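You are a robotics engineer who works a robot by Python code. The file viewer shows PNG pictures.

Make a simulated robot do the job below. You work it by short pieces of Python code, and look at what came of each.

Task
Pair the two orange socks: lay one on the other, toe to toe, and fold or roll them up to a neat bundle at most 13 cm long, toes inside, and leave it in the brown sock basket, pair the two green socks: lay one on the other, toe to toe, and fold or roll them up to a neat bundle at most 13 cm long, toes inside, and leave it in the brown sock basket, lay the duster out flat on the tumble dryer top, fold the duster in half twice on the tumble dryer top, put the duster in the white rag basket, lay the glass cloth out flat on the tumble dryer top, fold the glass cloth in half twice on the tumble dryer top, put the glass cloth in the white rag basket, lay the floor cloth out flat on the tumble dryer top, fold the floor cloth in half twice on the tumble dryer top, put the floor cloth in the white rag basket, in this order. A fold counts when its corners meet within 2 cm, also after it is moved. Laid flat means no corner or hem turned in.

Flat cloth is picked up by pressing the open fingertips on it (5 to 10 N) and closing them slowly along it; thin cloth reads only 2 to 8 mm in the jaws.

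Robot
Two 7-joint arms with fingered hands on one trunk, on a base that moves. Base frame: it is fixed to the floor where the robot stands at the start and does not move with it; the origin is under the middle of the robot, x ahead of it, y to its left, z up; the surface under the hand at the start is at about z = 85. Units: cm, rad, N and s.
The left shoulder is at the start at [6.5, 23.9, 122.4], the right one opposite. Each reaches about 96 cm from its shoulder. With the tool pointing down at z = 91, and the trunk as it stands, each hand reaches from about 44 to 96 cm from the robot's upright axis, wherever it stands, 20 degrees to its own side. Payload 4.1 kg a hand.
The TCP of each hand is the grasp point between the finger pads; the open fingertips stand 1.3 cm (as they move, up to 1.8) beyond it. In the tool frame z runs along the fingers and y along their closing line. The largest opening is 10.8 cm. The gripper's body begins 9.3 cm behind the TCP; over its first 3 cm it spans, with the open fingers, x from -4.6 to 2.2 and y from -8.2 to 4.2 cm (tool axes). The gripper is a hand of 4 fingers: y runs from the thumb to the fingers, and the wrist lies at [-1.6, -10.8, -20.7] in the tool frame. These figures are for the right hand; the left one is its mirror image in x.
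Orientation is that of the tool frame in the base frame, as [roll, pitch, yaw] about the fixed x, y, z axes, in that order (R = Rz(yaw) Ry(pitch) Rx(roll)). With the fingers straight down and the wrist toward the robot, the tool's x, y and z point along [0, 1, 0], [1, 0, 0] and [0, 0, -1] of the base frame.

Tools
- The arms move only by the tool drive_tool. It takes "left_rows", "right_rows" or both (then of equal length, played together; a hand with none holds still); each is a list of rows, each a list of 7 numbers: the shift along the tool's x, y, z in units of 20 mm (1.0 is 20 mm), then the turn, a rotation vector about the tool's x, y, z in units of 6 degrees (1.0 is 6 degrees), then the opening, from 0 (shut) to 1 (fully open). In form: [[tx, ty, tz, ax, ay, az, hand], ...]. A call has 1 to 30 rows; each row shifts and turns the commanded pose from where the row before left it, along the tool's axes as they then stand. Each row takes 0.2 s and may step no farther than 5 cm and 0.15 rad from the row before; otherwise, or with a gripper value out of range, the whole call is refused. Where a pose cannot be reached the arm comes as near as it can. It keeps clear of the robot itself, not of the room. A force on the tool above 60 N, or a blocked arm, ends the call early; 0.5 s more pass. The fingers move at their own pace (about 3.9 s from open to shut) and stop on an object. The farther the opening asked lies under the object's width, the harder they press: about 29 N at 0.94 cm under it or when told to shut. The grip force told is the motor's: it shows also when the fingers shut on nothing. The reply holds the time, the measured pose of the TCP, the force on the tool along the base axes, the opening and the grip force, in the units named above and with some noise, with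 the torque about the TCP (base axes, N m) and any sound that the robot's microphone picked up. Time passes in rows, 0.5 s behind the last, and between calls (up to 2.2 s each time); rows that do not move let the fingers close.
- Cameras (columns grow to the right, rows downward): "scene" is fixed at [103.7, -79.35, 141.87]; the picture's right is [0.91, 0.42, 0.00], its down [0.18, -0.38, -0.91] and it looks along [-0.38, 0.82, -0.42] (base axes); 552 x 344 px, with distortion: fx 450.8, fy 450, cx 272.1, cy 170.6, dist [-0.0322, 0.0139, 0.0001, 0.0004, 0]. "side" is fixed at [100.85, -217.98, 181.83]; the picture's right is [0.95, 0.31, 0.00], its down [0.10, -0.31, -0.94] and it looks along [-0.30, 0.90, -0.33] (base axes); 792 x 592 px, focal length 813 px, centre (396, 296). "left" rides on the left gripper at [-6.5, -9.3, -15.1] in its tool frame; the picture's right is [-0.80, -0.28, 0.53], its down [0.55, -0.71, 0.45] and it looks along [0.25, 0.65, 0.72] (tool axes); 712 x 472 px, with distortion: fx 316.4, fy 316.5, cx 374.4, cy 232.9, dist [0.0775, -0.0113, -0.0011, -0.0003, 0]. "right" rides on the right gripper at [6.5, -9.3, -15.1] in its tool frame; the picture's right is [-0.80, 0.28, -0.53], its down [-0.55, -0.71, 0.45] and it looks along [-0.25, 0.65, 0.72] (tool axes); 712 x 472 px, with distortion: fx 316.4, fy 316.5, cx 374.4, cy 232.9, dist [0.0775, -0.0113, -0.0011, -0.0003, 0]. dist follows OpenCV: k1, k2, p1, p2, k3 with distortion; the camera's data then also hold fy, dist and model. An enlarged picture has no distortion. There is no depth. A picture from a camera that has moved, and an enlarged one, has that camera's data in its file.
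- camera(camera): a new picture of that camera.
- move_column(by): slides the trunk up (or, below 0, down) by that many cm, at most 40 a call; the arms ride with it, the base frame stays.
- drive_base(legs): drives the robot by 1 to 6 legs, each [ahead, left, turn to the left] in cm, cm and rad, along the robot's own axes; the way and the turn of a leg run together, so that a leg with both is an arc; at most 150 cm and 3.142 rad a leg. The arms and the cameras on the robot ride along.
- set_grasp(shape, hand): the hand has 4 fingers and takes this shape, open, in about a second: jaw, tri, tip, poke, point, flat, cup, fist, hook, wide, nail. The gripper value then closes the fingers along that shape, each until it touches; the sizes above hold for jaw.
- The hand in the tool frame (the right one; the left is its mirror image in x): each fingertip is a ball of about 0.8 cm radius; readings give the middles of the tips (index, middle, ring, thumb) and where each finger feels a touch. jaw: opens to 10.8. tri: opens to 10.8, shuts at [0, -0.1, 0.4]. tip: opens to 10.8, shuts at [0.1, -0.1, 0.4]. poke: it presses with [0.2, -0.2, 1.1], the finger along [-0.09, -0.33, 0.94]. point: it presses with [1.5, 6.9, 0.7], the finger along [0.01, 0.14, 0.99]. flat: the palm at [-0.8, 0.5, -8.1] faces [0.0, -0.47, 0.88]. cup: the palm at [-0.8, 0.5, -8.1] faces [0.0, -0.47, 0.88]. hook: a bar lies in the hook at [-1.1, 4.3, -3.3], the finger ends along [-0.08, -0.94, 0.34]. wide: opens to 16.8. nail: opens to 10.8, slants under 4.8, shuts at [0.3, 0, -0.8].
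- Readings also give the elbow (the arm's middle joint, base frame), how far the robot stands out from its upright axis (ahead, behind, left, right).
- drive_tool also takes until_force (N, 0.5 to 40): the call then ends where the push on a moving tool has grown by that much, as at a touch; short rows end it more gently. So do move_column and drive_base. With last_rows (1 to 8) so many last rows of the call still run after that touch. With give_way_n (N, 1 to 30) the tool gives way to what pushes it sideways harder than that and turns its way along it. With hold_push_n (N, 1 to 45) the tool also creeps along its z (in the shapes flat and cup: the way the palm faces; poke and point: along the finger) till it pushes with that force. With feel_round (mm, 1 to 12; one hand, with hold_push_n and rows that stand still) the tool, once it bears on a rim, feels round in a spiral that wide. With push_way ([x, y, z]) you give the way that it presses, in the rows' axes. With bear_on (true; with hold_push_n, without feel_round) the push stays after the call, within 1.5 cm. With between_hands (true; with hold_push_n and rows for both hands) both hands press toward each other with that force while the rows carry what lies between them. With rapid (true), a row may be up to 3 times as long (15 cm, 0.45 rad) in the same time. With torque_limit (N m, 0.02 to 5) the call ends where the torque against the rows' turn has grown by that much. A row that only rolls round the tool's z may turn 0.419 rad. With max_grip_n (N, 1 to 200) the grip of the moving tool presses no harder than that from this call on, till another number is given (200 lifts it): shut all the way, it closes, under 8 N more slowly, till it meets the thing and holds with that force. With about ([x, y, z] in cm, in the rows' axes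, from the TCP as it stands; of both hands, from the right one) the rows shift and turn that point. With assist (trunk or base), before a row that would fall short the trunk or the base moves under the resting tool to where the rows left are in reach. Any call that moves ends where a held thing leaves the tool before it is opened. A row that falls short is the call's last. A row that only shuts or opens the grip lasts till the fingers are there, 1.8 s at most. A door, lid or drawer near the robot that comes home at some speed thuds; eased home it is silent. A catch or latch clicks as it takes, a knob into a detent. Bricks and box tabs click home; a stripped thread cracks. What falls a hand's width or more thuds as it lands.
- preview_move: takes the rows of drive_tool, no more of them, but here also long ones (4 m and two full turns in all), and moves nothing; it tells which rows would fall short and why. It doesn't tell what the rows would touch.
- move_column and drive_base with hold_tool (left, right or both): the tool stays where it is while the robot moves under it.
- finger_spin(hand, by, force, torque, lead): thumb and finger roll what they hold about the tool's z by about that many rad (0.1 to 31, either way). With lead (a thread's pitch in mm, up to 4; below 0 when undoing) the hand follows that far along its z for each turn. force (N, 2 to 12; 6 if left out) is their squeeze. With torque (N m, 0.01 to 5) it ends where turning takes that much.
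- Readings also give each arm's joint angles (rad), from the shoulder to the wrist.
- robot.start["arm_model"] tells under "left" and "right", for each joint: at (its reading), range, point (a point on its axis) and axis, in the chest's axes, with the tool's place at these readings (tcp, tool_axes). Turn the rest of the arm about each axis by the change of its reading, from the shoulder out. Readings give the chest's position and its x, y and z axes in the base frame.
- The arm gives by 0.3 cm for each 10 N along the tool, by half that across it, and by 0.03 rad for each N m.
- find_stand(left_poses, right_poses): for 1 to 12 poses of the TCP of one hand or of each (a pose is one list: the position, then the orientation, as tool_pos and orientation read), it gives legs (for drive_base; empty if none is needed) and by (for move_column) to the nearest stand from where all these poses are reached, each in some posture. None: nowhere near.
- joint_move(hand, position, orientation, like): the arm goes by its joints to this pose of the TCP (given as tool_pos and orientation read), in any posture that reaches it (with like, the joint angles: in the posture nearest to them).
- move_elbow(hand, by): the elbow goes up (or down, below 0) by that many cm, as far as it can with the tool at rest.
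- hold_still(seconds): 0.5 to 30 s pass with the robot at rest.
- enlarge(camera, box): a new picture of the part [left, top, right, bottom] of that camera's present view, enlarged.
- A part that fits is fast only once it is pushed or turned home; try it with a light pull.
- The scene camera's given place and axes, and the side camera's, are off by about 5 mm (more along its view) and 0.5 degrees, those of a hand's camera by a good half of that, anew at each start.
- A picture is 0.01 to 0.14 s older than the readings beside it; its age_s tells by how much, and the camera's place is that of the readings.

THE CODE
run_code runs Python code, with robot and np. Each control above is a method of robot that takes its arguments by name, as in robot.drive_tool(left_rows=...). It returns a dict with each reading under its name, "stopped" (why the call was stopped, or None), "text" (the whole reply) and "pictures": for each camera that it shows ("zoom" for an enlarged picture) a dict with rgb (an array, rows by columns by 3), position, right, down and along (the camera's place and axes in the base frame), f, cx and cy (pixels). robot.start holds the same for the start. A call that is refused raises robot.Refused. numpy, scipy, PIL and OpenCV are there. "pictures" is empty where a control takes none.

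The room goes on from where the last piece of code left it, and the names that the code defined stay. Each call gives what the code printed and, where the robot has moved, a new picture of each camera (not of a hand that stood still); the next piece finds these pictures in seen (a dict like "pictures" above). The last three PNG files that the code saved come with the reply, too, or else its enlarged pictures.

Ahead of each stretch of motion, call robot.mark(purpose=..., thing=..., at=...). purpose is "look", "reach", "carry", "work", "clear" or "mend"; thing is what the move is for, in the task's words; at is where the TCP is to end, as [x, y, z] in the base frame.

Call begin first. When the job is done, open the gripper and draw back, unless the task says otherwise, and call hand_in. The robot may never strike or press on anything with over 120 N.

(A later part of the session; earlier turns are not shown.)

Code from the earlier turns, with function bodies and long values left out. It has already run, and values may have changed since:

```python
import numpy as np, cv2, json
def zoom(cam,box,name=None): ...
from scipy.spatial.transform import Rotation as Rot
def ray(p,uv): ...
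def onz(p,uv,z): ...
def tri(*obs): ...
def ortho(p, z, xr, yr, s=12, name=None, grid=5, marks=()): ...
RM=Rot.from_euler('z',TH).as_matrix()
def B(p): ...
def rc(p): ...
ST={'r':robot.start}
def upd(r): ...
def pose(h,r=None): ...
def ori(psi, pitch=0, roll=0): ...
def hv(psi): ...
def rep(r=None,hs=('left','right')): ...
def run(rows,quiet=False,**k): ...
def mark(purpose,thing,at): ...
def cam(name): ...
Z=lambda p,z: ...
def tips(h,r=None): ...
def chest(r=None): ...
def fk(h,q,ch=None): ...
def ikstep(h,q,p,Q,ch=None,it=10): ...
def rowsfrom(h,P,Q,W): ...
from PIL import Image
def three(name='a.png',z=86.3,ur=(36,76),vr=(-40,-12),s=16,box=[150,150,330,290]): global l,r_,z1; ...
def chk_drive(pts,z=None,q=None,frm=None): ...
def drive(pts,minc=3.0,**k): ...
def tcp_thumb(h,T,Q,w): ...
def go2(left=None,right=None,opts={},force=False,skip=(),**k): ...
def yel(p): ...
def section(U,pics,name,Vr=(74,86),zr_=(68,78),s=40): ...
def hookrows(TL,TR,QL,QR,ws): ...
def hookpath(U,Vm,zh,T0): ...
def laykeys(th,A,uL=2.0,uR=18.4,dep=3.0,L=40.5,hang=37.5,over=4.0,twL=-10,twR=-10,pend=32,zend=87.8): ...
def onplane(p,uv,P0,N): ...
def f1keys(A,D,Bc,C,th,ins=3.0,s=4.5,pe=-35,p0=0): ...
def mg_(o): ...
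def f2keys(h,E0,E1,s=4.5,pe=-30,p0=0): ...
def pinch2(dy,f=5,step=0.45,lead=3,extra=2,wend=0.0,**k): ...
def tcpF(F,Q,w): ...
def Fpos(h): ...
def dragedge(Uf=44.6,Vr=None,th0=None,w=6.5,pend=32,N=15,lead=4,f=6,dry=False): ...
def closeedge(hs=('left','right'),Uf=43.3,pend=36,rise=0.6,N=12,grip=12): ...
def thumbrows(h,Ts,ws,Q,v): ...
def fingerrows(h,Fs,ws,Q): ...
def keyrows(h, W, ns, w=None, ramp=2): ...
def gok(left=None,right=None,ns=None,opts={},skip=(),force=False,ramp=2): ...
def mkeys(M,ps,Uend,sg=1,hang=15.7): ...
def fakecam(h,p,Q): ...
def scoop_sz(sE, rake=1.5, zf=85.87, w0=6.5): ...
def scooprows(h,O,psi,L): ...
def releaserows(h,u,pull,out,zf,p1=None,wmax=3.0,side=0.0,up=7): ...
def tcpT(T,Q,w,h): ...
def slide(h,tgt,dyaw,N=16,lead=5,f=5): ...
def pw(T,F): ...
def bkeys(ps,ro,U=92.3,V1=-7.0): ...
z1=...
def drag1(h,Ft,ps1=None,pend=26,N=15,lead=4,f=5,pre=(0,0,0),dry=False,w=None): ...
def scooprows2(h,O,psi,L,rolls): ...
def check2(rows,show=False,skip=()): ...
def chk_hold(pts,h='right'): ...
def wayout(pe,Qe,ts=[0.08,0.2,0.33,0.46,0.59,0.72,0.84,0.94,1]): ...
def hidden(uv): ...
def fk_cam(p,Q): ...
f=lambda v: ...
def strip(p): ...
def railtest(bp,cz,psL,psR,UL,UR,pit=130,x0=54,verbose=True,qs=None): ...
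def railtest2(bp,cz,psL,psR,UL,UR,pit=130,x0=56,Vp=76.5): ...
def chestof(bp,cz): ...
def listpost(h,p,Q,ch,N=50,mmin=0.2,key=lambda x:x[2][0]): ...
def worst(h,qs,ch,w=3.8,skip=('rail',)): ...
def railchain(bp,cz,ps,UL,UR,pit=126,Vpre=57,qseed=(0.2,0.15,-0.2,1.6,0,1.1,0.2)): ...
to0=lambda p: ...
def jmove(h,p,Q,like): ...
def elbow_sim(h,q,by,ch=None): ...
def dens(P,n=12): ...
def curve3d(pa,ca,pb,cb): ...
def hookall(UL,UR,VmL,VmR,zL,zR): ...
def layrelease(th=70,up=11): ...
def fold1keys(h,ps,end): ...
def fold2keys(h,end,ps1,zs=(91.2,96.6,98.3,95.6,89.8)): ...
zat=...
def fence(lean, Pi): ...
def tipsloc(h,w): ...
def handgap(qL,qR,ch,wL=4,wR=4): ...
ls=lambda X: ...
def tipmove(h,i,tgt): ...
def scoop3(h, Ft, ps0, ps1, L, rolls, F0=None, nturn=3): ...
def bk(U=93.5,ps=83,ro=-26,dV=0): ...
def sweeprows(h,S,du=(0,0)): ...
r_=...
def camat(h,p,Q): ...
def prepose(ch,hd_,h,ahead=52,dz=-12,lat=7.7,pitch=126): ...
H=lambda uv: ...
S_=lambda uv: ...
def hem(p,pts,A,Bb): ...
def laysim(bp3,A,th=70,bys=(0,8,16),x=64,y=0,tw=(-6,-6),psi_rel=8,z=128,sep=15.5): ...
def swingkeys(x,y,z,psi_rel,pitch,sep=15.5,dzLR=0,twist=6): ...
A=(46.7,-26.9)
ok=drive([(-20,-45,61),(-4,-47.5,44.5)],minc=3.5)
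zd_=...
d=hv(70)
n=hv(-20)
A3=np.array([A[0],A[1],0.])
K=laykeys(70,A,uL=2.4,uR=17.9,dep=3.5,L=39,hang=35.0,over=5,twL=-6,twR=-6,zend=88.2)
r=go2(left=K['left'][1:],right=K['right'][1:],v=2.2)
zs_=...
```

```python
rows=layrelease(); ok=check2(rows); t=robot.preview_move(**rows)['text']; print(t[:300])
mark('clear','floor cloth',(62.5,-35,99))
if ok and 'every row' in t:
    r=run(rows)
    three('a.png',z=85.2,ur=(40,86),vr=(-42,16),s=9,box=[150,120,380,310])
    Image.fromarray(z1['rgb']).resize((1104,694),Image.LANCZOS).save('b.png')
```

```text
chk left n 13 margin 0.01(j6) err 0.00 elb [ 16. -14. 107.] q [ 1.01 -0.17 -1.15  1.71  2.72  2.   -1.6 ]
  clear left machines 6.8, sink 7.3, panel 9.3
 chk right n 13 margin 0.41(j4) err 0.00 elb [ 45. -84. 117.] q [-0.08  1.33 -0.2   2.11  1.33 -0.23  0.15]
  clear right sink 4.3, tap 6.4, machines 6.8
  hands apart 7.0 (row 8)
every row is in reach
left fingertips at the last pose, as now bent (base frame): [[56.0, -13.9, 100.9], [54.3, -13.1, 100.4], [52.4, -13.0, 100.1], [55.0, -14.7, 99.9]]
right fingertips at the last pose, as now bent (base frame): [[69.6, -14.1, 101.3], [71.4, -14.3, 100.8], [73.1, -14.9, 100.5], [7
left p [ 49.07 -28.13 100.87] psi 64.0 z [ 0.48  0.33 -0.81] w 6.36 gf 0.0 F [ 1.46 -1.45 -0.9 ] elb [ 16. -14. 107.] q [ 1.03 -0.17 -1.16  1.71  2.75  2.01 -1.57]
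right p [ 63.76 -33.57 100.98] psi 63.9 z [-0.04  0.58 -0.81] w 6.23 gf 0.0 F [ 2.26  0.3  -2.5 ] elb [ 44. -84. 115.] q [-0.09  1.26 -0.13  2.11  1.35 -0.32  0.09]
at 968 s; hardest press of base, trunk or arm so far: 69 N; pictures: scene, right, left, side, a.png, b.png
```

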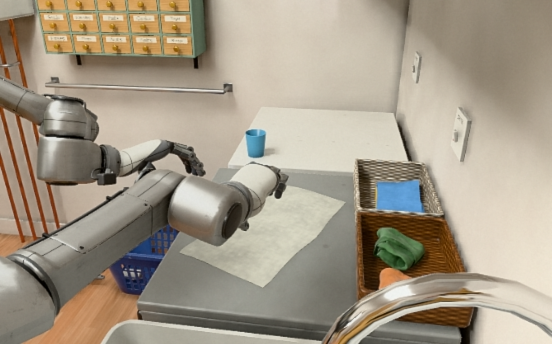

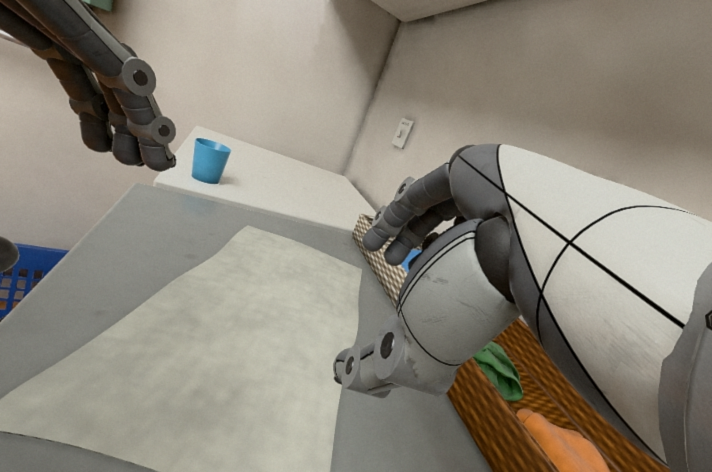

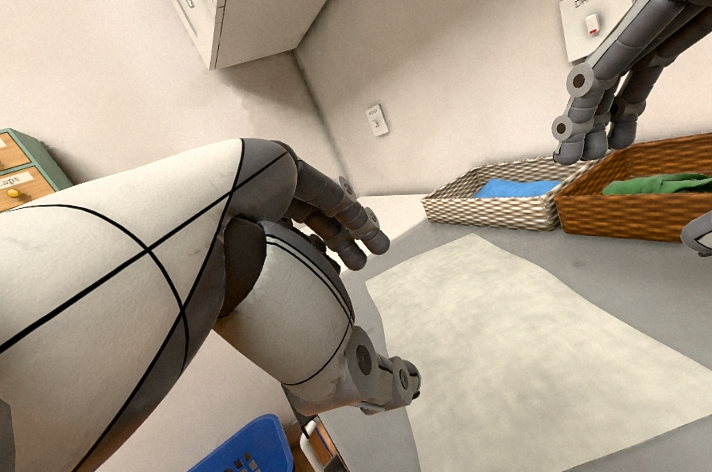

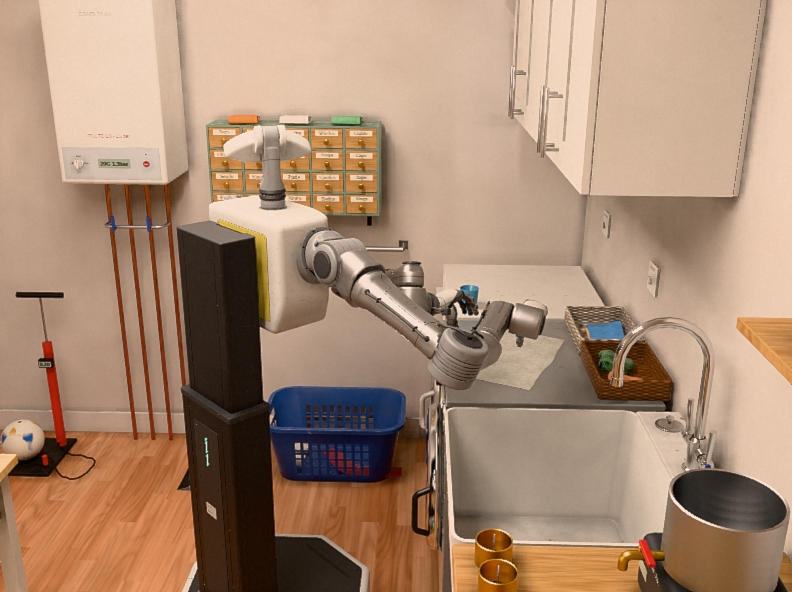

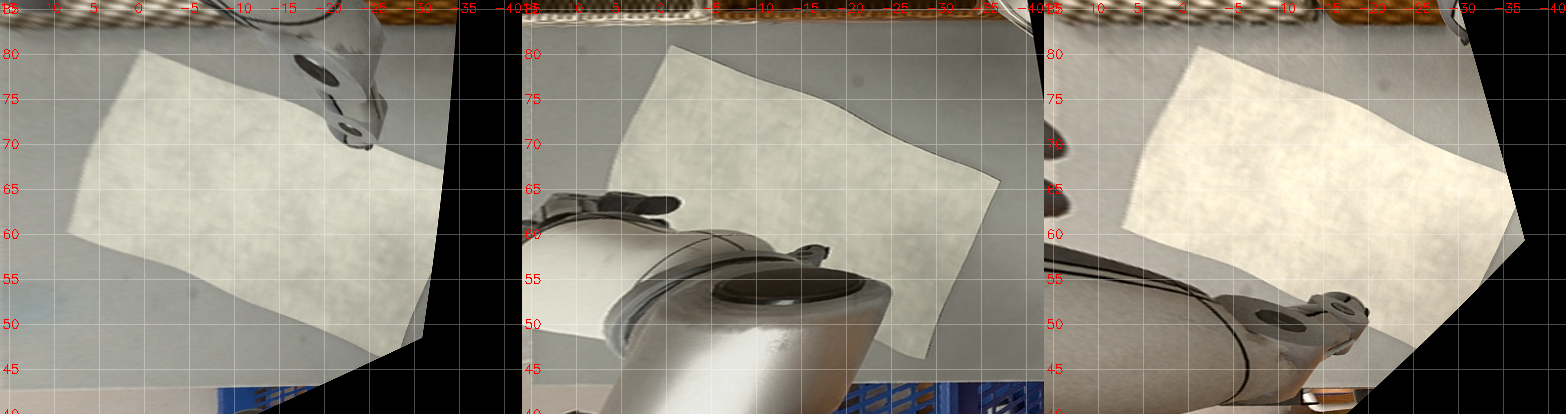

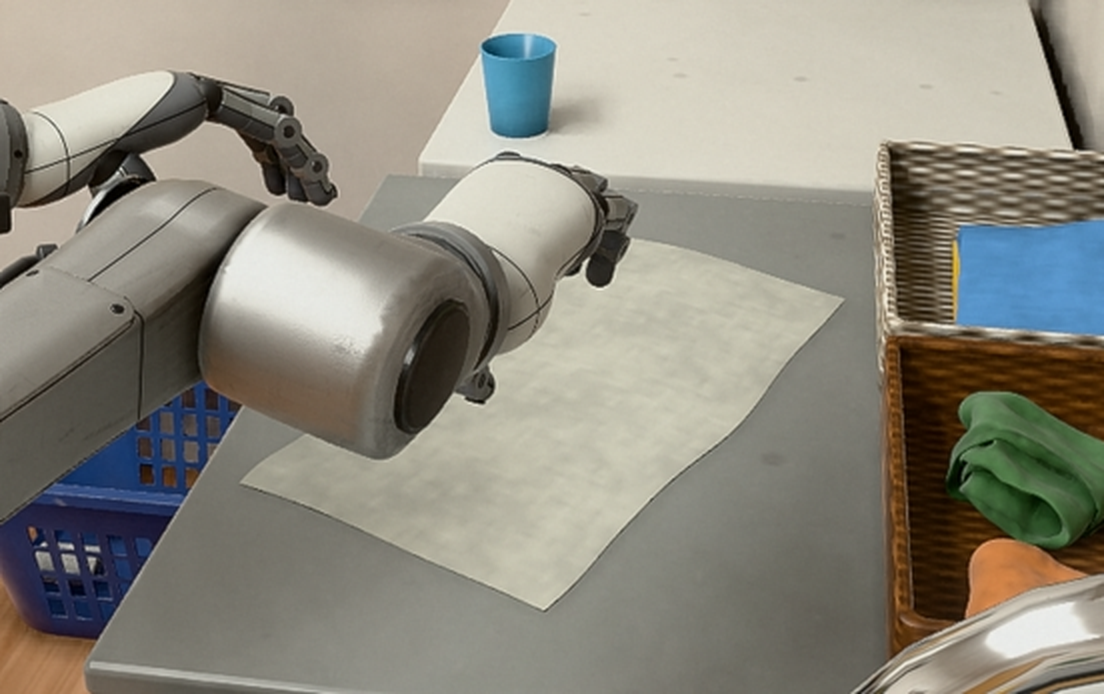

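```python
NR=np.array([45.9,-28.1]); NL=np.array([60.2,8.3]); FR_=np.array([65.6,-36.5]); FL_=np.array([80.5,-0.1])
th0=np.degrees(np.arctan2(*(NL-NR)[::-1])); dd=hv(th0)[:2]; nn=hv(th0-90)[:2]; print(th0,np.linalg.norm(NL-NR),np.linalg.norm(FL_-FR_),np.linalg.norm(FR_-NR),np.linalg.norm(FL_-NL))
FLt=NL-3.6*dd+4.8*nn; FRt=NR+3.6*dd+4.8*nn
QLd=ori(th0-90,-2); QRd=ori(th0-90+8,-2)
pLd=tcpF(Z(FLt,86.0),QLd,6.5); pRd=tcpF(Z(FRt,86.0),QRd,6.5); print(pLd,pRd)
qLn=np.array(ST['r']['left_joint angles']); qRn=np.array(ST['r']['right_joint angles'])
chk_drive([(0.5,-12,-12)],z=133.3)
c4=chestof((0.5,-12,-12),133.3)
def jpath(h,q0,q1,ch,n=30):
    T=np.array([fk(h,q0+(q1-q0)*t,ch)[2] for t in np.linspace(0,1,n)]); a,b=T[0],T[-1]; u=(b-a)/np.linalg.norm(b-a); s=np.clip((T-a)@u,0,np.linalg.norm(b-a))
    return np.linalg.norm(T-a-np.outer(s,u),axis=1).max(),min(a[2],b[2])-T[:,2].min(),T
for seed in ([0.6,0.6,-0.8,1.7,0.3,-1.0,0.5],[0.9,0.9,-1.2,1.8,0.8,-0.9,0.5],[0.5,0.2,-0.6,1.7,-0.2,-1.1,0.6]):
    for zup in (5,12):
        q1,e=ikstep('left',np.array(seed),pLd+[0,0,zup],QLd,c4,it=40); dv,sk,T=jpath('left',qLn,q1,c4)
        print(zup,q1.round(2),round(e,2),'dev %.1f sink %.1f'%(dv,sk),T[::5].round(0).tolist(),worst('left',[qLn+(q1-qLn)*t for t in np.linspace(0,1,20)],c4),min(handgap(qLn+(q1-qLn)*t,qRn,c4) for t in np.linspace(0,1,20)).round(1))
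```

```text
68.55226367289465 39.10818328687745 39.3315395071182 21.416115427406528 21.969296757065297
[59.6   4.67 86.54] [ 47.76 -25.57  86.54]
  clear left sink 16.1, machines 17.1, panel 19.7
  clear right tap 7.6, sink 16.3, machines 17.2
  base U max 0.5 V max -12.0
5 [ 0.2   0.86 -0.59  2.13  0.42 -1.22  0.74] 0.0 dev 20.9 sink 0.0 [[45.0, -47.0, 107.0], [56.0, -48.0, 117.0], [58.0, -44.0, 123.0], [56.0, -39.0, 120.0], [55.0, -31.0, 108.0], [58.0, -14.0, 95.0]] [('cup', 7.7), ('machines', 11.6)] 7.0
12 [ 0.27  0.91 -0.52  2.25  0.54 -1.37  0.77] 0.0 dev 22.5 sink 0.1 [[45.0, -47.0, 107.0], [56.0, -48.0, 118.0], [57.0, -44.0, 126.0], [54.0, -38.0, 124.0], [54.0, -30.0, 113.0], [57.0, -14.0, 101.0]] [('cup', 7.6), ('machines', 12.7)] 7.0
5 [ 0.49  1.16 -1.07  2.14  0.39 -0.98  1.16] 0.0 dev 18.4 sink 0.3 [[45.0, -47.0, 107.0], [56.0, -47.0, 116.0], [57.0, -43.0, 121.0], [53.0, -39.0, 117.0], [52.0, -29.0, 104.0], [55.0, -13.0, 93.0]] [('cup', 9.6), ('machines', 12.0)] 7.0
12 [ 0.57  1.26 -1.03  2.27  0.53 -1.07  1.16] 0.0 dev 19.6 sink 0.6 [[45.0, -47.0, 107.0], [56.0, -47.0, 117.0], [57.0, -43.0, 123.0], [52.0, -38.0, 120.0], [51.0, -28.0, 109.0], [55.0, -12.0, 99.0]] [('cup', 11.0), ('sink', 16.8)] 7.0
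5 [ 0.11  0.54 -0.31  2.11  0.36 -1.41  0.4 ] 0.0 dev 23.7 sink 0.0 [[45.0, -47.0, 107.0], [55.0, -49.0, 118.0], [58.0, -45.0, 127.0], [56.0, -40.0, 125.0], [58.0, -33.0, 113.0], [61.0, -16.0, 98.0]] [('machines', 9.9), ('cup', 10.2)] 7.0
12 [ 0.19  0.53 -0.23  2.23  0.43 -1.62  0.4 ] 0.0 dev 26.4 sink 0.0 [[45.0, -47.0, 107.0], [54.0, -50.0, 120.0], [56.0, -46.0, 131.0], [54.0, -41.0, 130.0], [56.0, -33.0, 118.0], [60.0, -16.0, 104.0]] [('cup', 9.3), ('machines', 10.1)] 7.0
at 968 s; hardest press of base, trunk or arm so far: 69 N; pictures: none, as the robot has not moved
```

```python
mark('reach','floor cloth',(48,-62,107))
r=upd(robot.move_column(by=6.3)); print(r['stopped'],chest()[0])
if not r['stopped']:
    ok=drive([(0.5,-12,-12)],minc=4); rep()
    c4=chest(); qLn=np.array(ST['r']['left_joint angles']); qRn=np.array(ST['r']['right_joint angles'])
    q1,e=ikstep('left',np.array([0.9,0.9,-1.2,1.8,0.8,-0.9,0.5]),pLd+[0,0,7],QLd,c4,it=40); dv,sk,T=jpath('left',qLn,q1,c4); print(q1,dv,sk,fk('left',q1,c4)[0][3])
    zs_=rc(zoom('scene',[160,160,360,300])); Image.fromarray(ortho(zs_,85.15,(40,86),(-42,16),14)).save('a.png')
```

```text
None [ -3.68 -46.96 133.4 ]
  clear left sink 16.2, machines 17.1, panel 19.8
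  clear right tap 7.6, sink 16.4, machines 17.4
  base U max 0.5 V max -12.0
base [  0.6 -12.5 -11.6] 3.4 s None
left p [ 45.46 -46.55 107.11] psi 7.3 z [ 0.54 -0.22 -0.81] w 6.57 gf 0.0 F [-1.26 -2.66 -0.4 ] elb [ 39. -11. 113.] q [ 1.03 -0.17 -1.16  1.71  2.75  2.01 -1.57]
right p [ 48.96 -61.75 107.27] psi 7.2 z [ 0.46  0.35 -0.81] w 6.26 gf 0.1 F [ 1.36  0.76 -4.1 ] elb [ -4. -73. 121.] q [-0.09  1.26 -0.12  2.11  1.35 -0.32  0.1 ]
[ 0.52  1.18 -1.06  2.16  0.44 -0.99  1.14] 18.824624151610458 0.36150501754295306 [ 33.63  38.58 121.  ]
at 972 s; hardest press of base, trunk or arm so far: 69 N; pictures: scene, right, left, side, a.png
```

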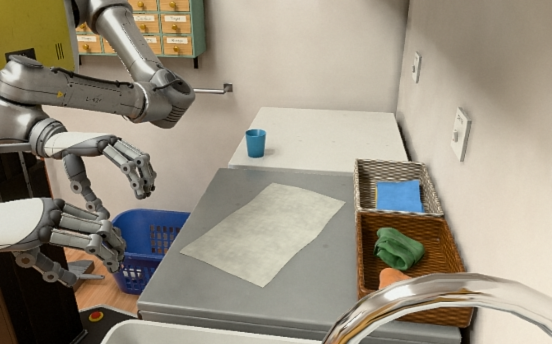

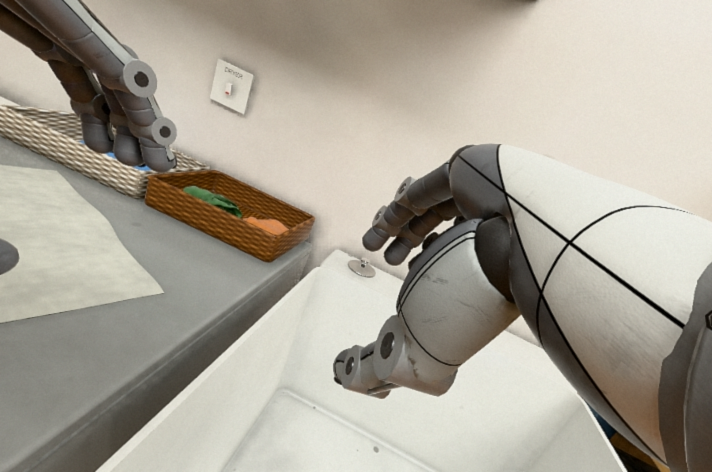

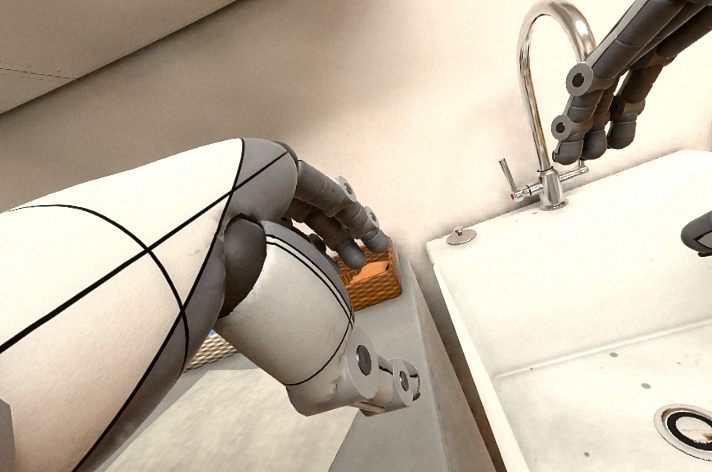

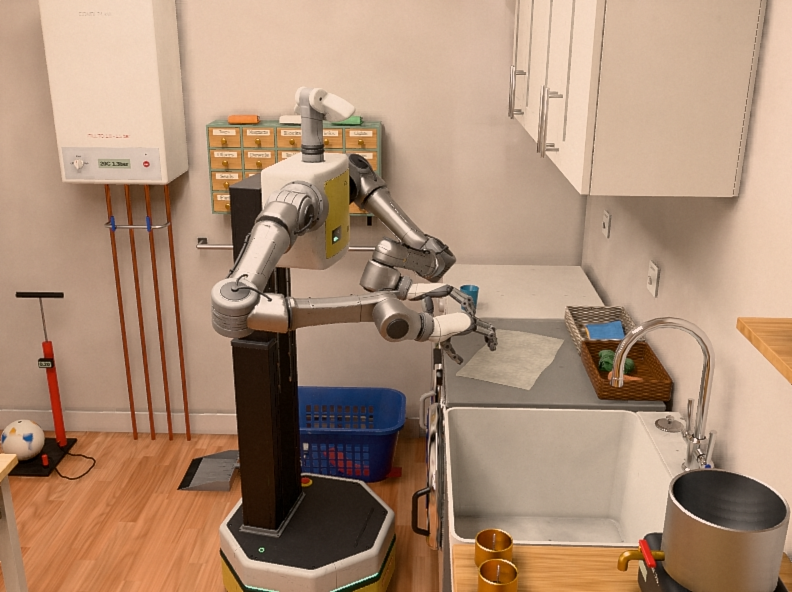

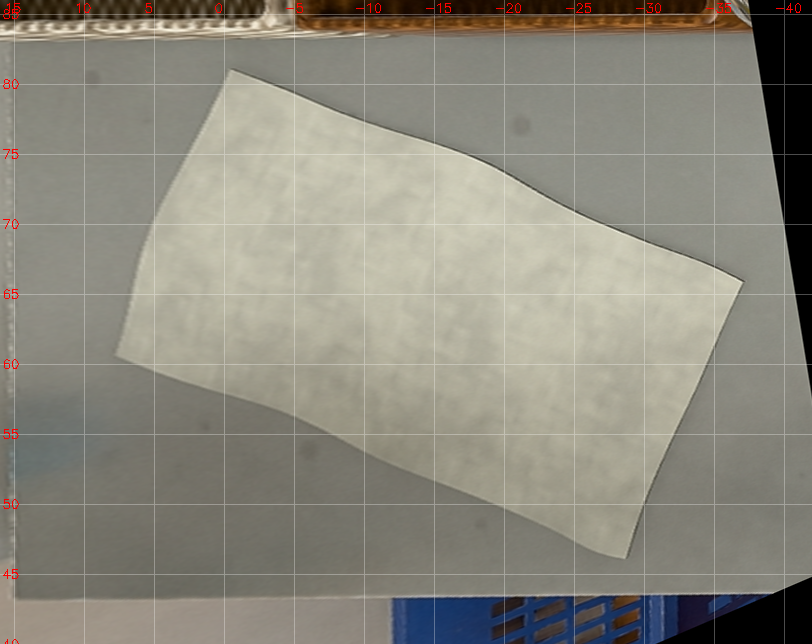

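```python
def euler_base(Q): return [float(x) for x in Rot.from_matrix(RM@Q).as_euler('xyz')]
print(euler_base(pose('left')[1]),ST['r']['left_orientation'])
tgt=pLd+[0,0,7]
mark('reach','floor cloth',tgt)
try:
    r=upd(robot.joint_move(hand='left',position=[float(x) for x in B(tgt)],orientation=euler_base(QLd),like=[float(x) for x in q1])); rep(r); print(r['text'][:300])
except robot.Refused as e: print('refused',e)
```

```text
[2.563, 0.24900000000000033, 1.8110000000000002] [2.563, 0.249, 1.811]
left p [59.58  4.65 93.56] psi -21.4 z [-0.03  0.01 -1.  ] w 6.58 gf 0.0 F [-1.04 -1.48 -3.1 ] elb [ 33.  39. 120.] q [ 0.5   1.17 -1.03  2.18  0.43 -1.02  1.13]
right p [ 48.93 -61.7  107.28] psi 7.2 z [ 0.46  0.35 -0.81] w 6.26 gf 0.2 F [-1.9  -0.09 -5.2 ] elb [ -4. -73. 121.] q [-0.09  1.26 -0.12  2.11  1.36 -0.32  0.09]
time: 976.8
left_tool_pos: [56.14, 20.5, 93.56]
left_orientation: [-3.108, 0.002, 1.47]
left_contact_force: [-0.6, -1.7, -3.1]
left_moment: [-0.26, -0.47, 0.17]
left_width: 6.58
left_grasp_force: 0.0
left_shape: jaw
left_fingertips: [[-0.89, 4.11, 0.54], [1.1, 3.99, 0.45], [2.76, 4.09, -0.04], [0.38
at 977 s; hardest press of base, trunk or arm so far: 69 N; pictures: scene, left, side
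```

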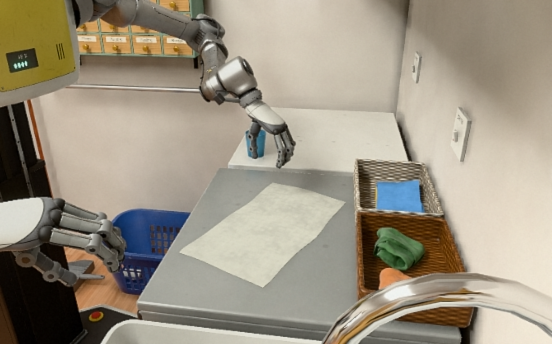

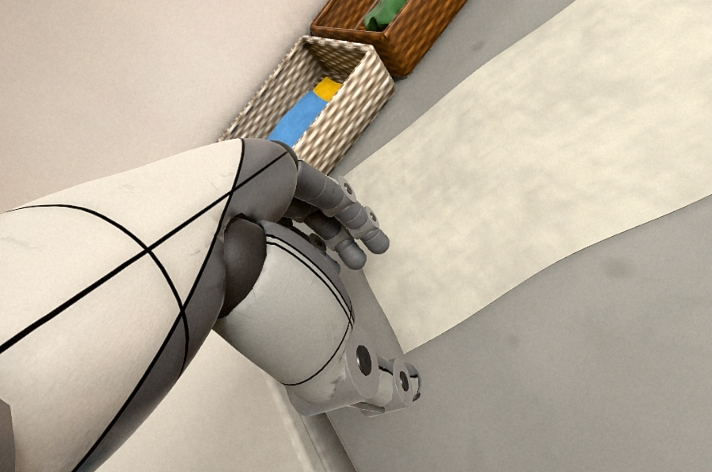

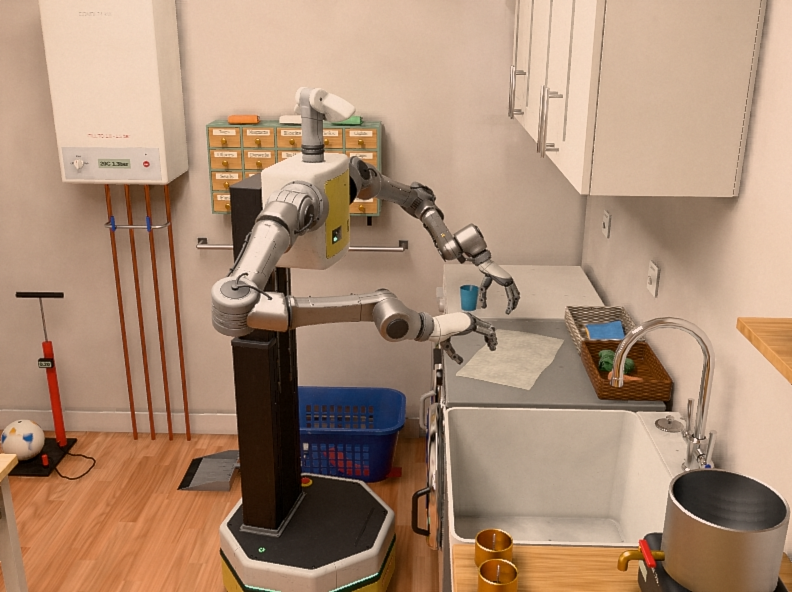

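```python
l=cam('left'); print('NL by left cam',onz(l,(403,353),85.15),onz(l,(560,260),85.15))
mark('reach','floor cloth',pRd)
r=go2(left=[(pLd+[0,0,0.1],QLd,6.5)],right=[((48.2,-33,97),ori(-8,6,4),6.5),(pRd+[0,0,4],QRd,6.5),(pRd+[0,0,0.1],QRd,6.5)])
if r:
    print(tips('left'),tips('right'))
    three('a.png',z=85.15,ur=(40,86),vr=(-42,16),s=9,box=[150,120,380,310])
```

```text
NL by left cam [60.18  7.79 85.15] [55.76 -4.76 85.15]
 chk left n 15 margin 0.34(j4) err 0.00 elb [ 32.  37. 116.] q [ 0.42  1.07 -1.06  2.02  0.31 -0.93  1.12]
  clear left machines 7.9, cup 11.5, panel 17.4
 chk right n 15 margin 0.14(j4) err 0.00 elb [ 12. -45.  97.] q [ 0.24  0.22 -0.92  1.95 -0.21 -1.6   1.02]
  clear right machines 7.8, panel 10.8, sink 11.3
  hands apart 15.7 (row 14)
left p [59.55  4.72 86.62] psi -21.4 z [-0.03  0.02 -1.  ] w 6.58 gf 0.1 F [1.19 0.91 0.1 ] elb [ 32.  37. 116.] q [ 0.42  1.06 -1.06  2.03  0.31 -0.95  1.11]
right p [ 47.78 -25.59  86.6 ] psi -13.3 z [-0.04  0.01 -1.  ] w 6.26 gf 0.1 F [ 1.16 -0.32 -3.2 ] elb [ 12. -45.  97.] q [ 0.23  0.22 -0.92  1.95 -0.21 -1.59  1.01]
[[63.03  2.4  85.92]
 [63.65  4.29 86.02]
 [64.37  5.79 86.51]
 [55.9   6.56 86.52]] [[ 51.78 -25.72  86.07]
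 [ 51.44 -27.43  86.09]
 [ 51.06 -29.23  86.46]
 [ 43.79 -25.06  86.41]]
at 981 s; hardest press of base, trunk or arm so far: 69 N; pictures: scene, right, left, side, a.png
```

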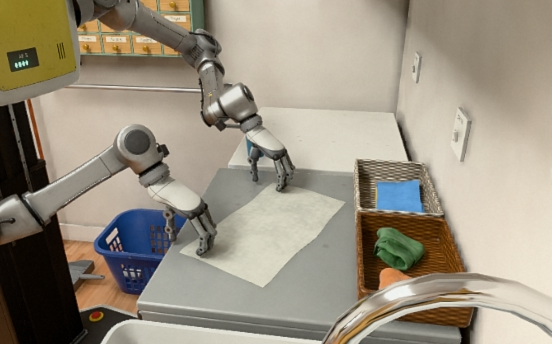

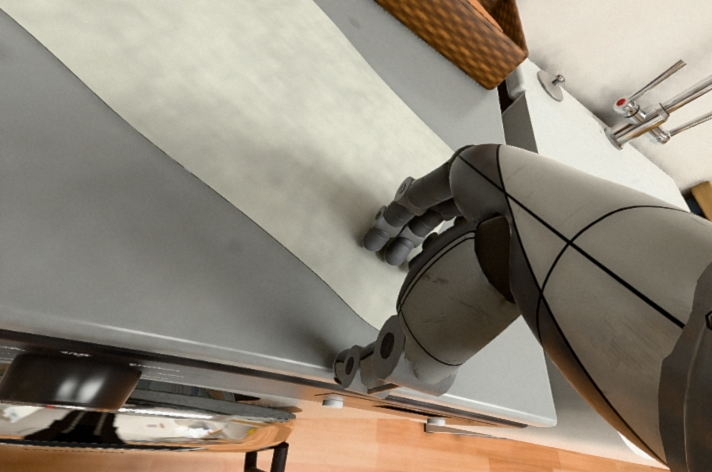

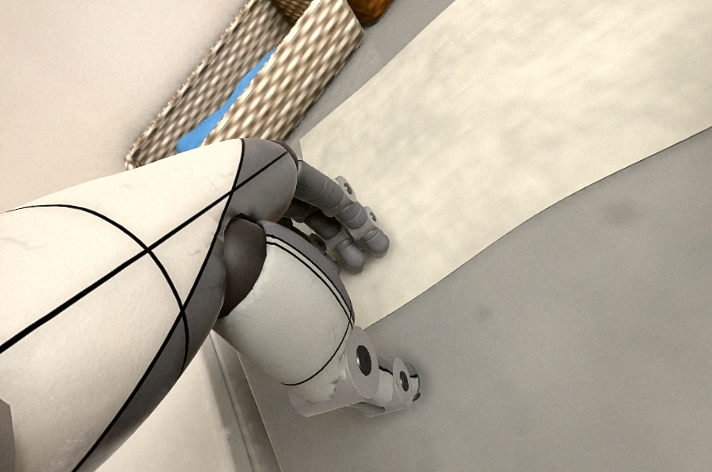

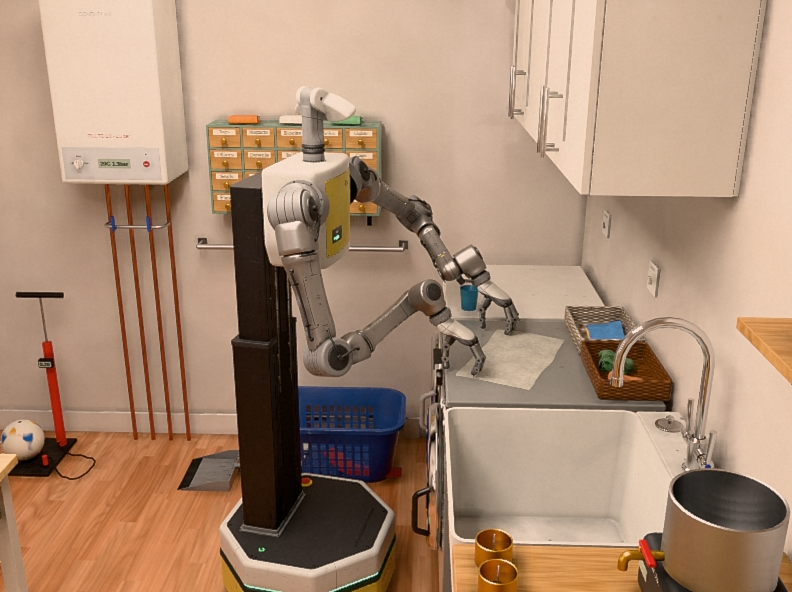

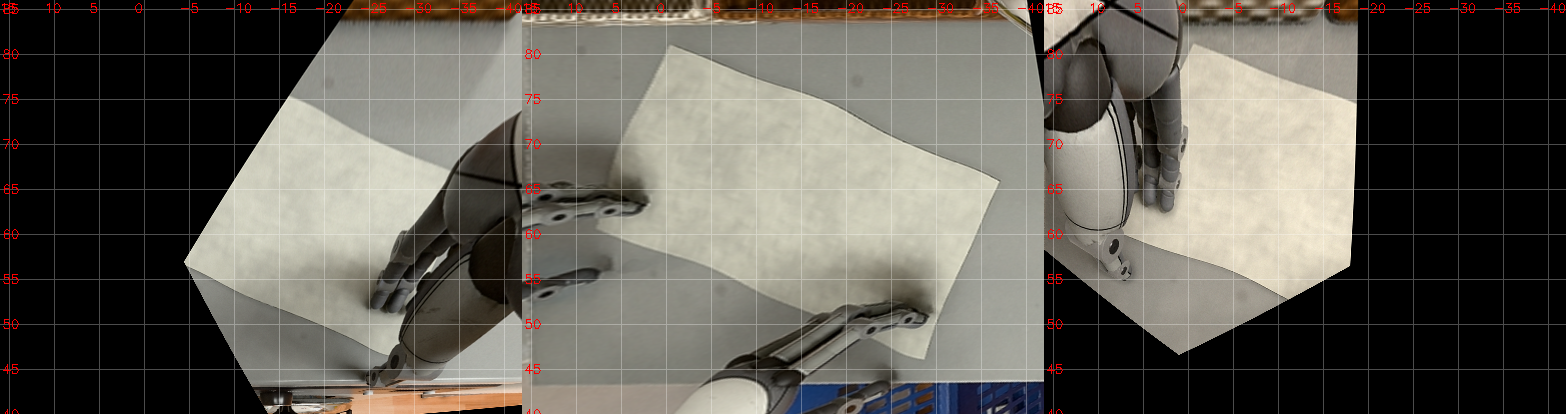

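```python
mark('work','floor cloth',(41.5,-26.5,84.5))
r=dragedge(Uf=44.9,Vr=-26)
print(tips('left'),tips('right'))
three('a.png',z=85.15,ur=(34,70),vr=(-36,16),s=10,box=[130,130,360,310])
Image.fromarray(z1['rgb']).resize((1104,694),Image.LANCZOS).save('b.png')
```

```text
chk left n 20 margin 0.20(j4) err 0.00 elb [ 10.  37. 107.] q [-0.23  0.85 -1.07  2.01 -1.15 -1.19  1.89]
  clear left machines 6.7, panel 6.7, doors 9.3
 chk right n 20 margin 0.42(j6) err 0.00 elb [ -4. -52.  99.] q [-0.14  0.5  -0.97  1.9  -1.02 -0.65  1.36]
  clear right machines 6.4, panel 6.6, doors 9.2
  hands apart 15.8 (row 7)
every row is in reach
left fingertips at the last pose, as now bent (base frame): [[41.9, 17.0, 86.0], [41.3, 18.8, 86.0 {'left_rows': array([0.13, 0.73, 0.23, 0.94, 0.06, 0.27]), 'right_rows': array([0.09, 0.27, 0.11, 0.47, 0.1 , 0.27])}
left p [41.2   5.98 84.01] psi -0.1 z [ 0.53 -0.   -0.85] w 6.76 gf 0.0 F [-0.53 -1.51  6.4 ] elb [  9.  37. 106.] q [-0.28  0.81 -1.    2.   -1.18 -1.13  1.88]
right p [ 41.48 -26.35  83.98] psi 7.9 z [ 0.54  0.07 -0.84] w 6.66 gf 0.1 F [-0.23  1.41  6.  ] elb [ -5. -51.  98.] q [-0.16  0.47 -0.94  1.87 -1.05 -0.61  1.36]
[[44.77  5.18 85.88]
 [44.91  6.96 85.86]
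 [44.64  8.73 86.23]
 [37.9   6.37 81.62]] [[ 45.06 -24.96  85.77]
 [ 45.29 -26.85  85.87]
 [ 45.22 -28.65  86.17]
 [ 38.4  -27.18  81.53]]
at 985 s; hardest press of base, trunk or arm so far: 69 N; pictures: scene, right, left, side, a.png, b.png
```

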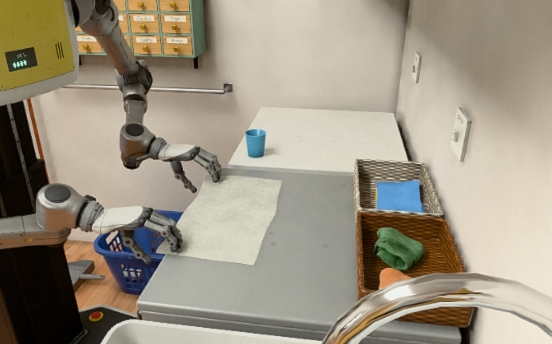

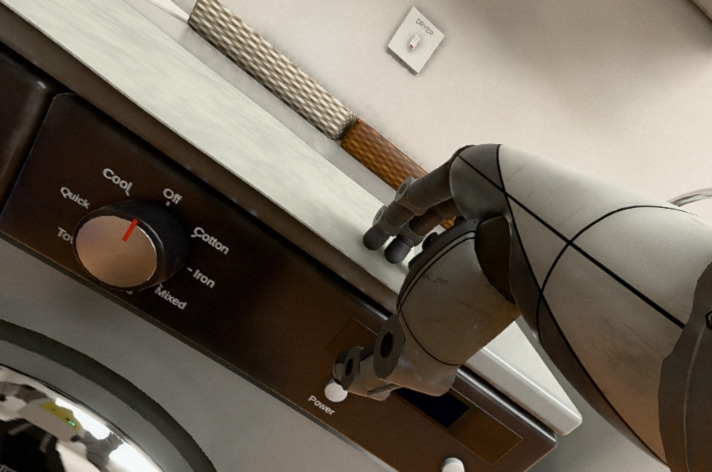

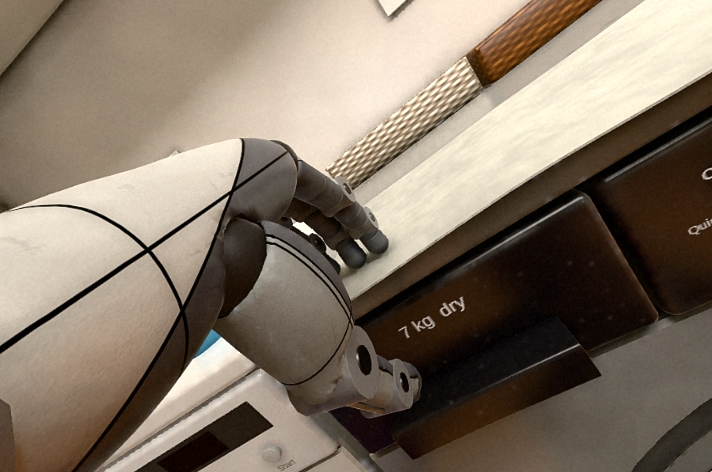

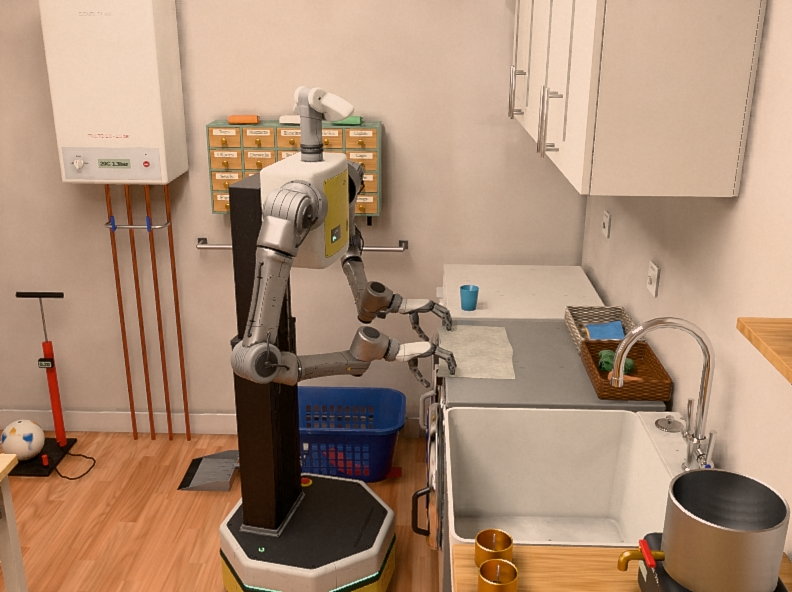

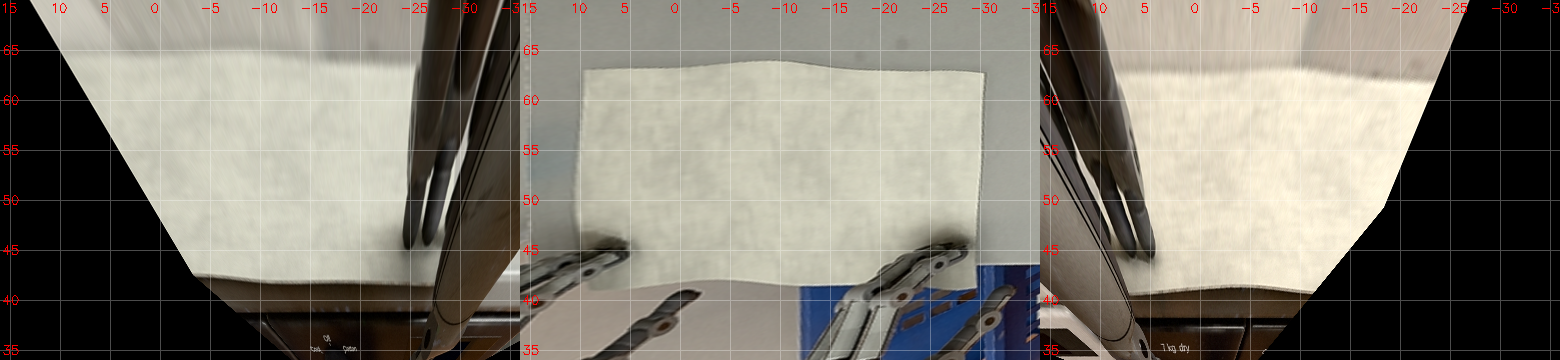

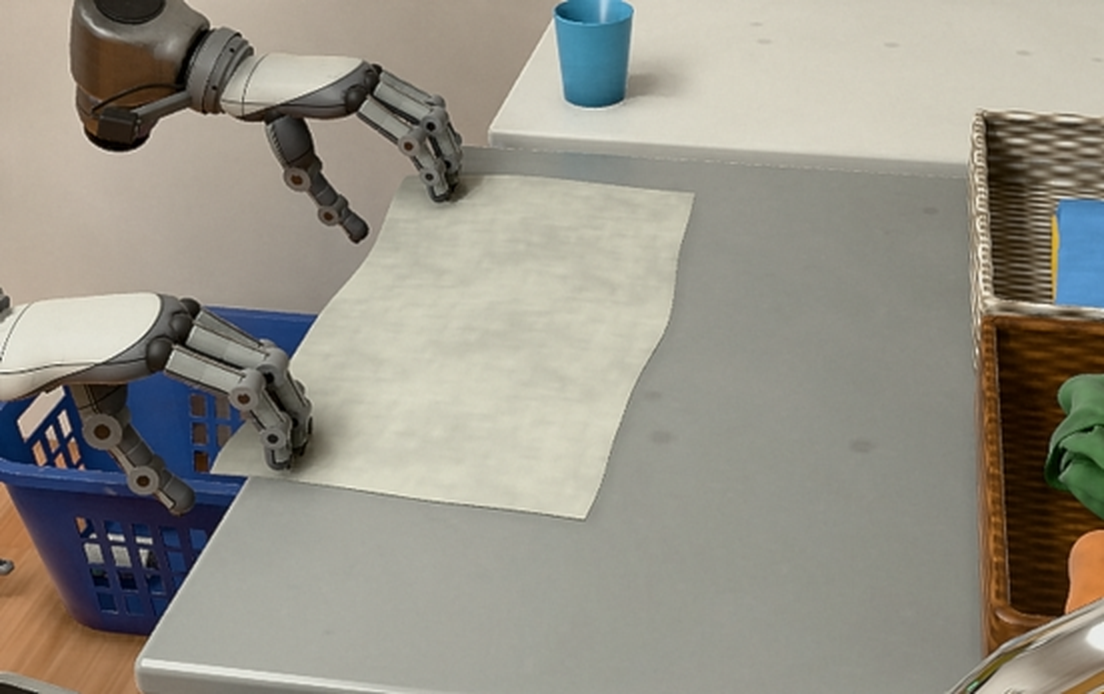

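```python
zs1=zat('scene',[43,-27,85],27,17); zs2=zat('scene',[43,7,85],27,17); zd1=zat('side',[43,-27,85],24,18)
Image.fromarray(np.vstack([zs1['rgb'],zs2['rgb']])).save('a.png'); Image.fromarray(zd1['rgb']).save('b.png')
k=552/1104
for nm,uv in (('NR',(211,472)),('NL',(406,178)),('FR',(585,519)),('FL',(694,193))): print(nm,onz(z1,(uv[0]*k,uv[1]*347/694),85.15))
print('hem right cam',[onz(r_,uv,85.15).round(1).tolist() for uv in ((395,292),(340,256),(200,165))])
print('hem left cam',[onz(l,uv,85.15).round(1).tolist() for uv in ((356,297),(420,258),(550,170))])
```

```text
NR [ 41.32 -29.63  85.15]
NL [41.16  8.54 85.15]
FR [ 62.76 -30.5   85.15]
FL [63.02  9.47 85.15]
hem right cam [[41.4, -27.2, 85.2], [40.9, -23.4, 85.2], [40.0, -15.3, 85.2]]
hem left cam [[40.4, 6.7, 85.2], [40.2, 2.4, 85.2], [40.8, -5.0, 85.2]]
at 985 s; hardest press of base, trunk or arm so far: 69 N; pictures: a.png, b.png
```

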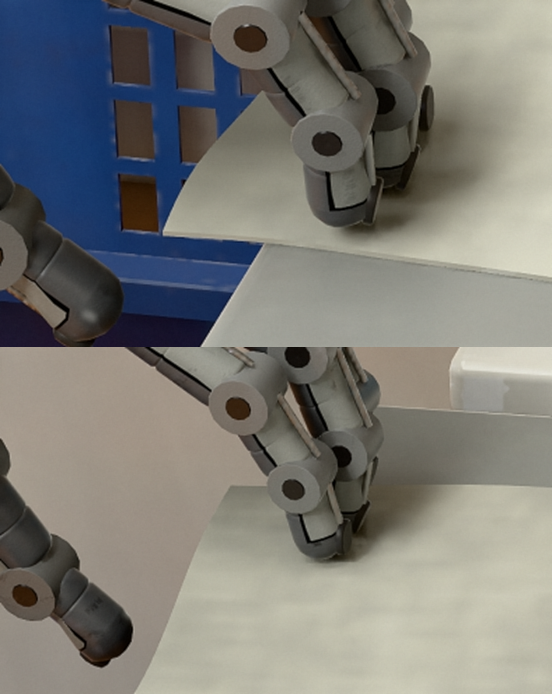

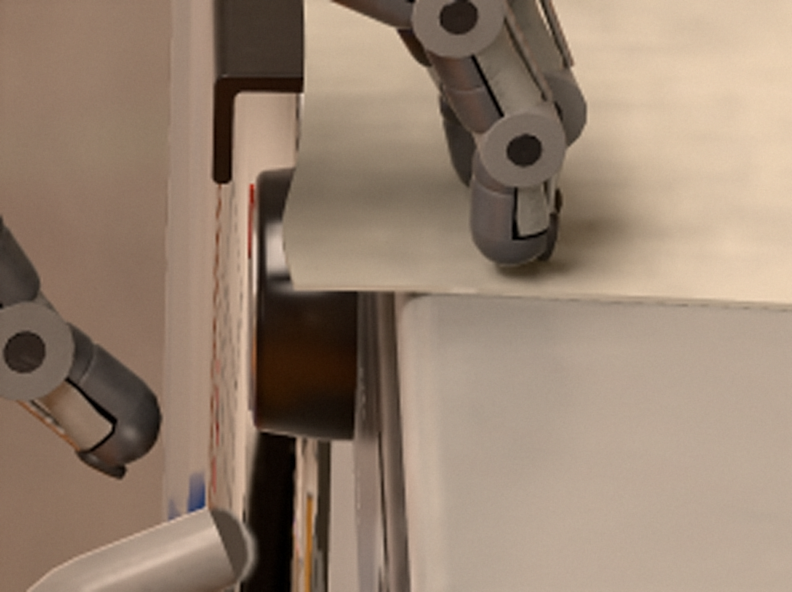

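```python
rows={}
for h,ps,Uf in (('left',0,44.3),('right',8,44.15)):
    p0,Q0=pose(h); F=Fpos(h); loc=Q0.T@(F-p0); P=[];Qs=[]
    for t,pi in ((0.25,33.5),(0.65,36),(1,38.5),(1,39)):
        q=ori(ps,pi); Qs.append(q); P.append(np.array([F[0]+(Uf-F[0])*t,F[1],F[2]])-q@loc)
    rows.update(rowsfrom(h,P,Qs,[6.5]*4))
mark('work','floor cloth',P[-1])
if check2(rows):
    r=run(rows,hold_push_n=6); print(tips('left'),tips('right'))
    zs1=zat('scene',[43,-27,85],27,17); zs2=zat('scene',[43,7,85],27,17); zd1=zat('side',[43,-27,85],24,18)
    Image.fromarray(np.vstack([zs1['rgb'],zs2['rgb']])).save('a.png'); Image.fromarray(zd1['rgb']).save('b.png')
    three('c.png',z=85.15,ur=(34,70),vr=(-36,16),s=10,box=[130,130,360,310])
```

```text
chk left n 4 margin 0.53(j4) err 0.00 elb [  8.  36. 106.] q [-0.29  0.79 -1.01  1.9  -1.35 -1.16  2.01]
  clear left panel 6.1, machines 6.6, doors 8.2
 chk right n 4 margin 0.65(j4) err 0.00 elb [ -7. -50.  98.] q [-0.22  0.45 -0.85  1.78 -1.43 -0.47  1.69]
  clear right panel 6.0, machines 6.3, doors 8.1
  hands apart 16.6 (row 0)
left p [40.89  5.99 83.57] psi -0.0 z [ 0.63 -0.   -0.77] w 6.73 gf 0.1 F [-0.61 -1.8   5.6 ] elb [  8.  36. 106.] q [-0.29  0.79 -1.01  1.89 -1.36 -1.15  2.02]
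right p [ 40.8  -26.32  83.58] psi 8.0 z [ 0.63  0.08 -0.78] w 6.52 gf 0.1 F [ 1.1   0.21 10.3 ] elb [ -7. -50.  98.] q [-0.22  0.45 -0.85  1.78 -1.43 -0.48  1.69]
[[44.39  5.09 85.84]
 [44.2   6.99 85.78]
 [44.03  8.75 86.19]
 [37.9   6.37 80.79]] [[ 44.   -25.03  85.88]
 [ 44.38 -26.85  85.86]
 [ 44.28 -28.65  86.13]
 [ 38.01 -27.12  80.8 ]]
at 988 s; hardest press of base, trunk or arm so far: 69 N; pictures: scene, right, left, side, a.png, b.png, c.png
```

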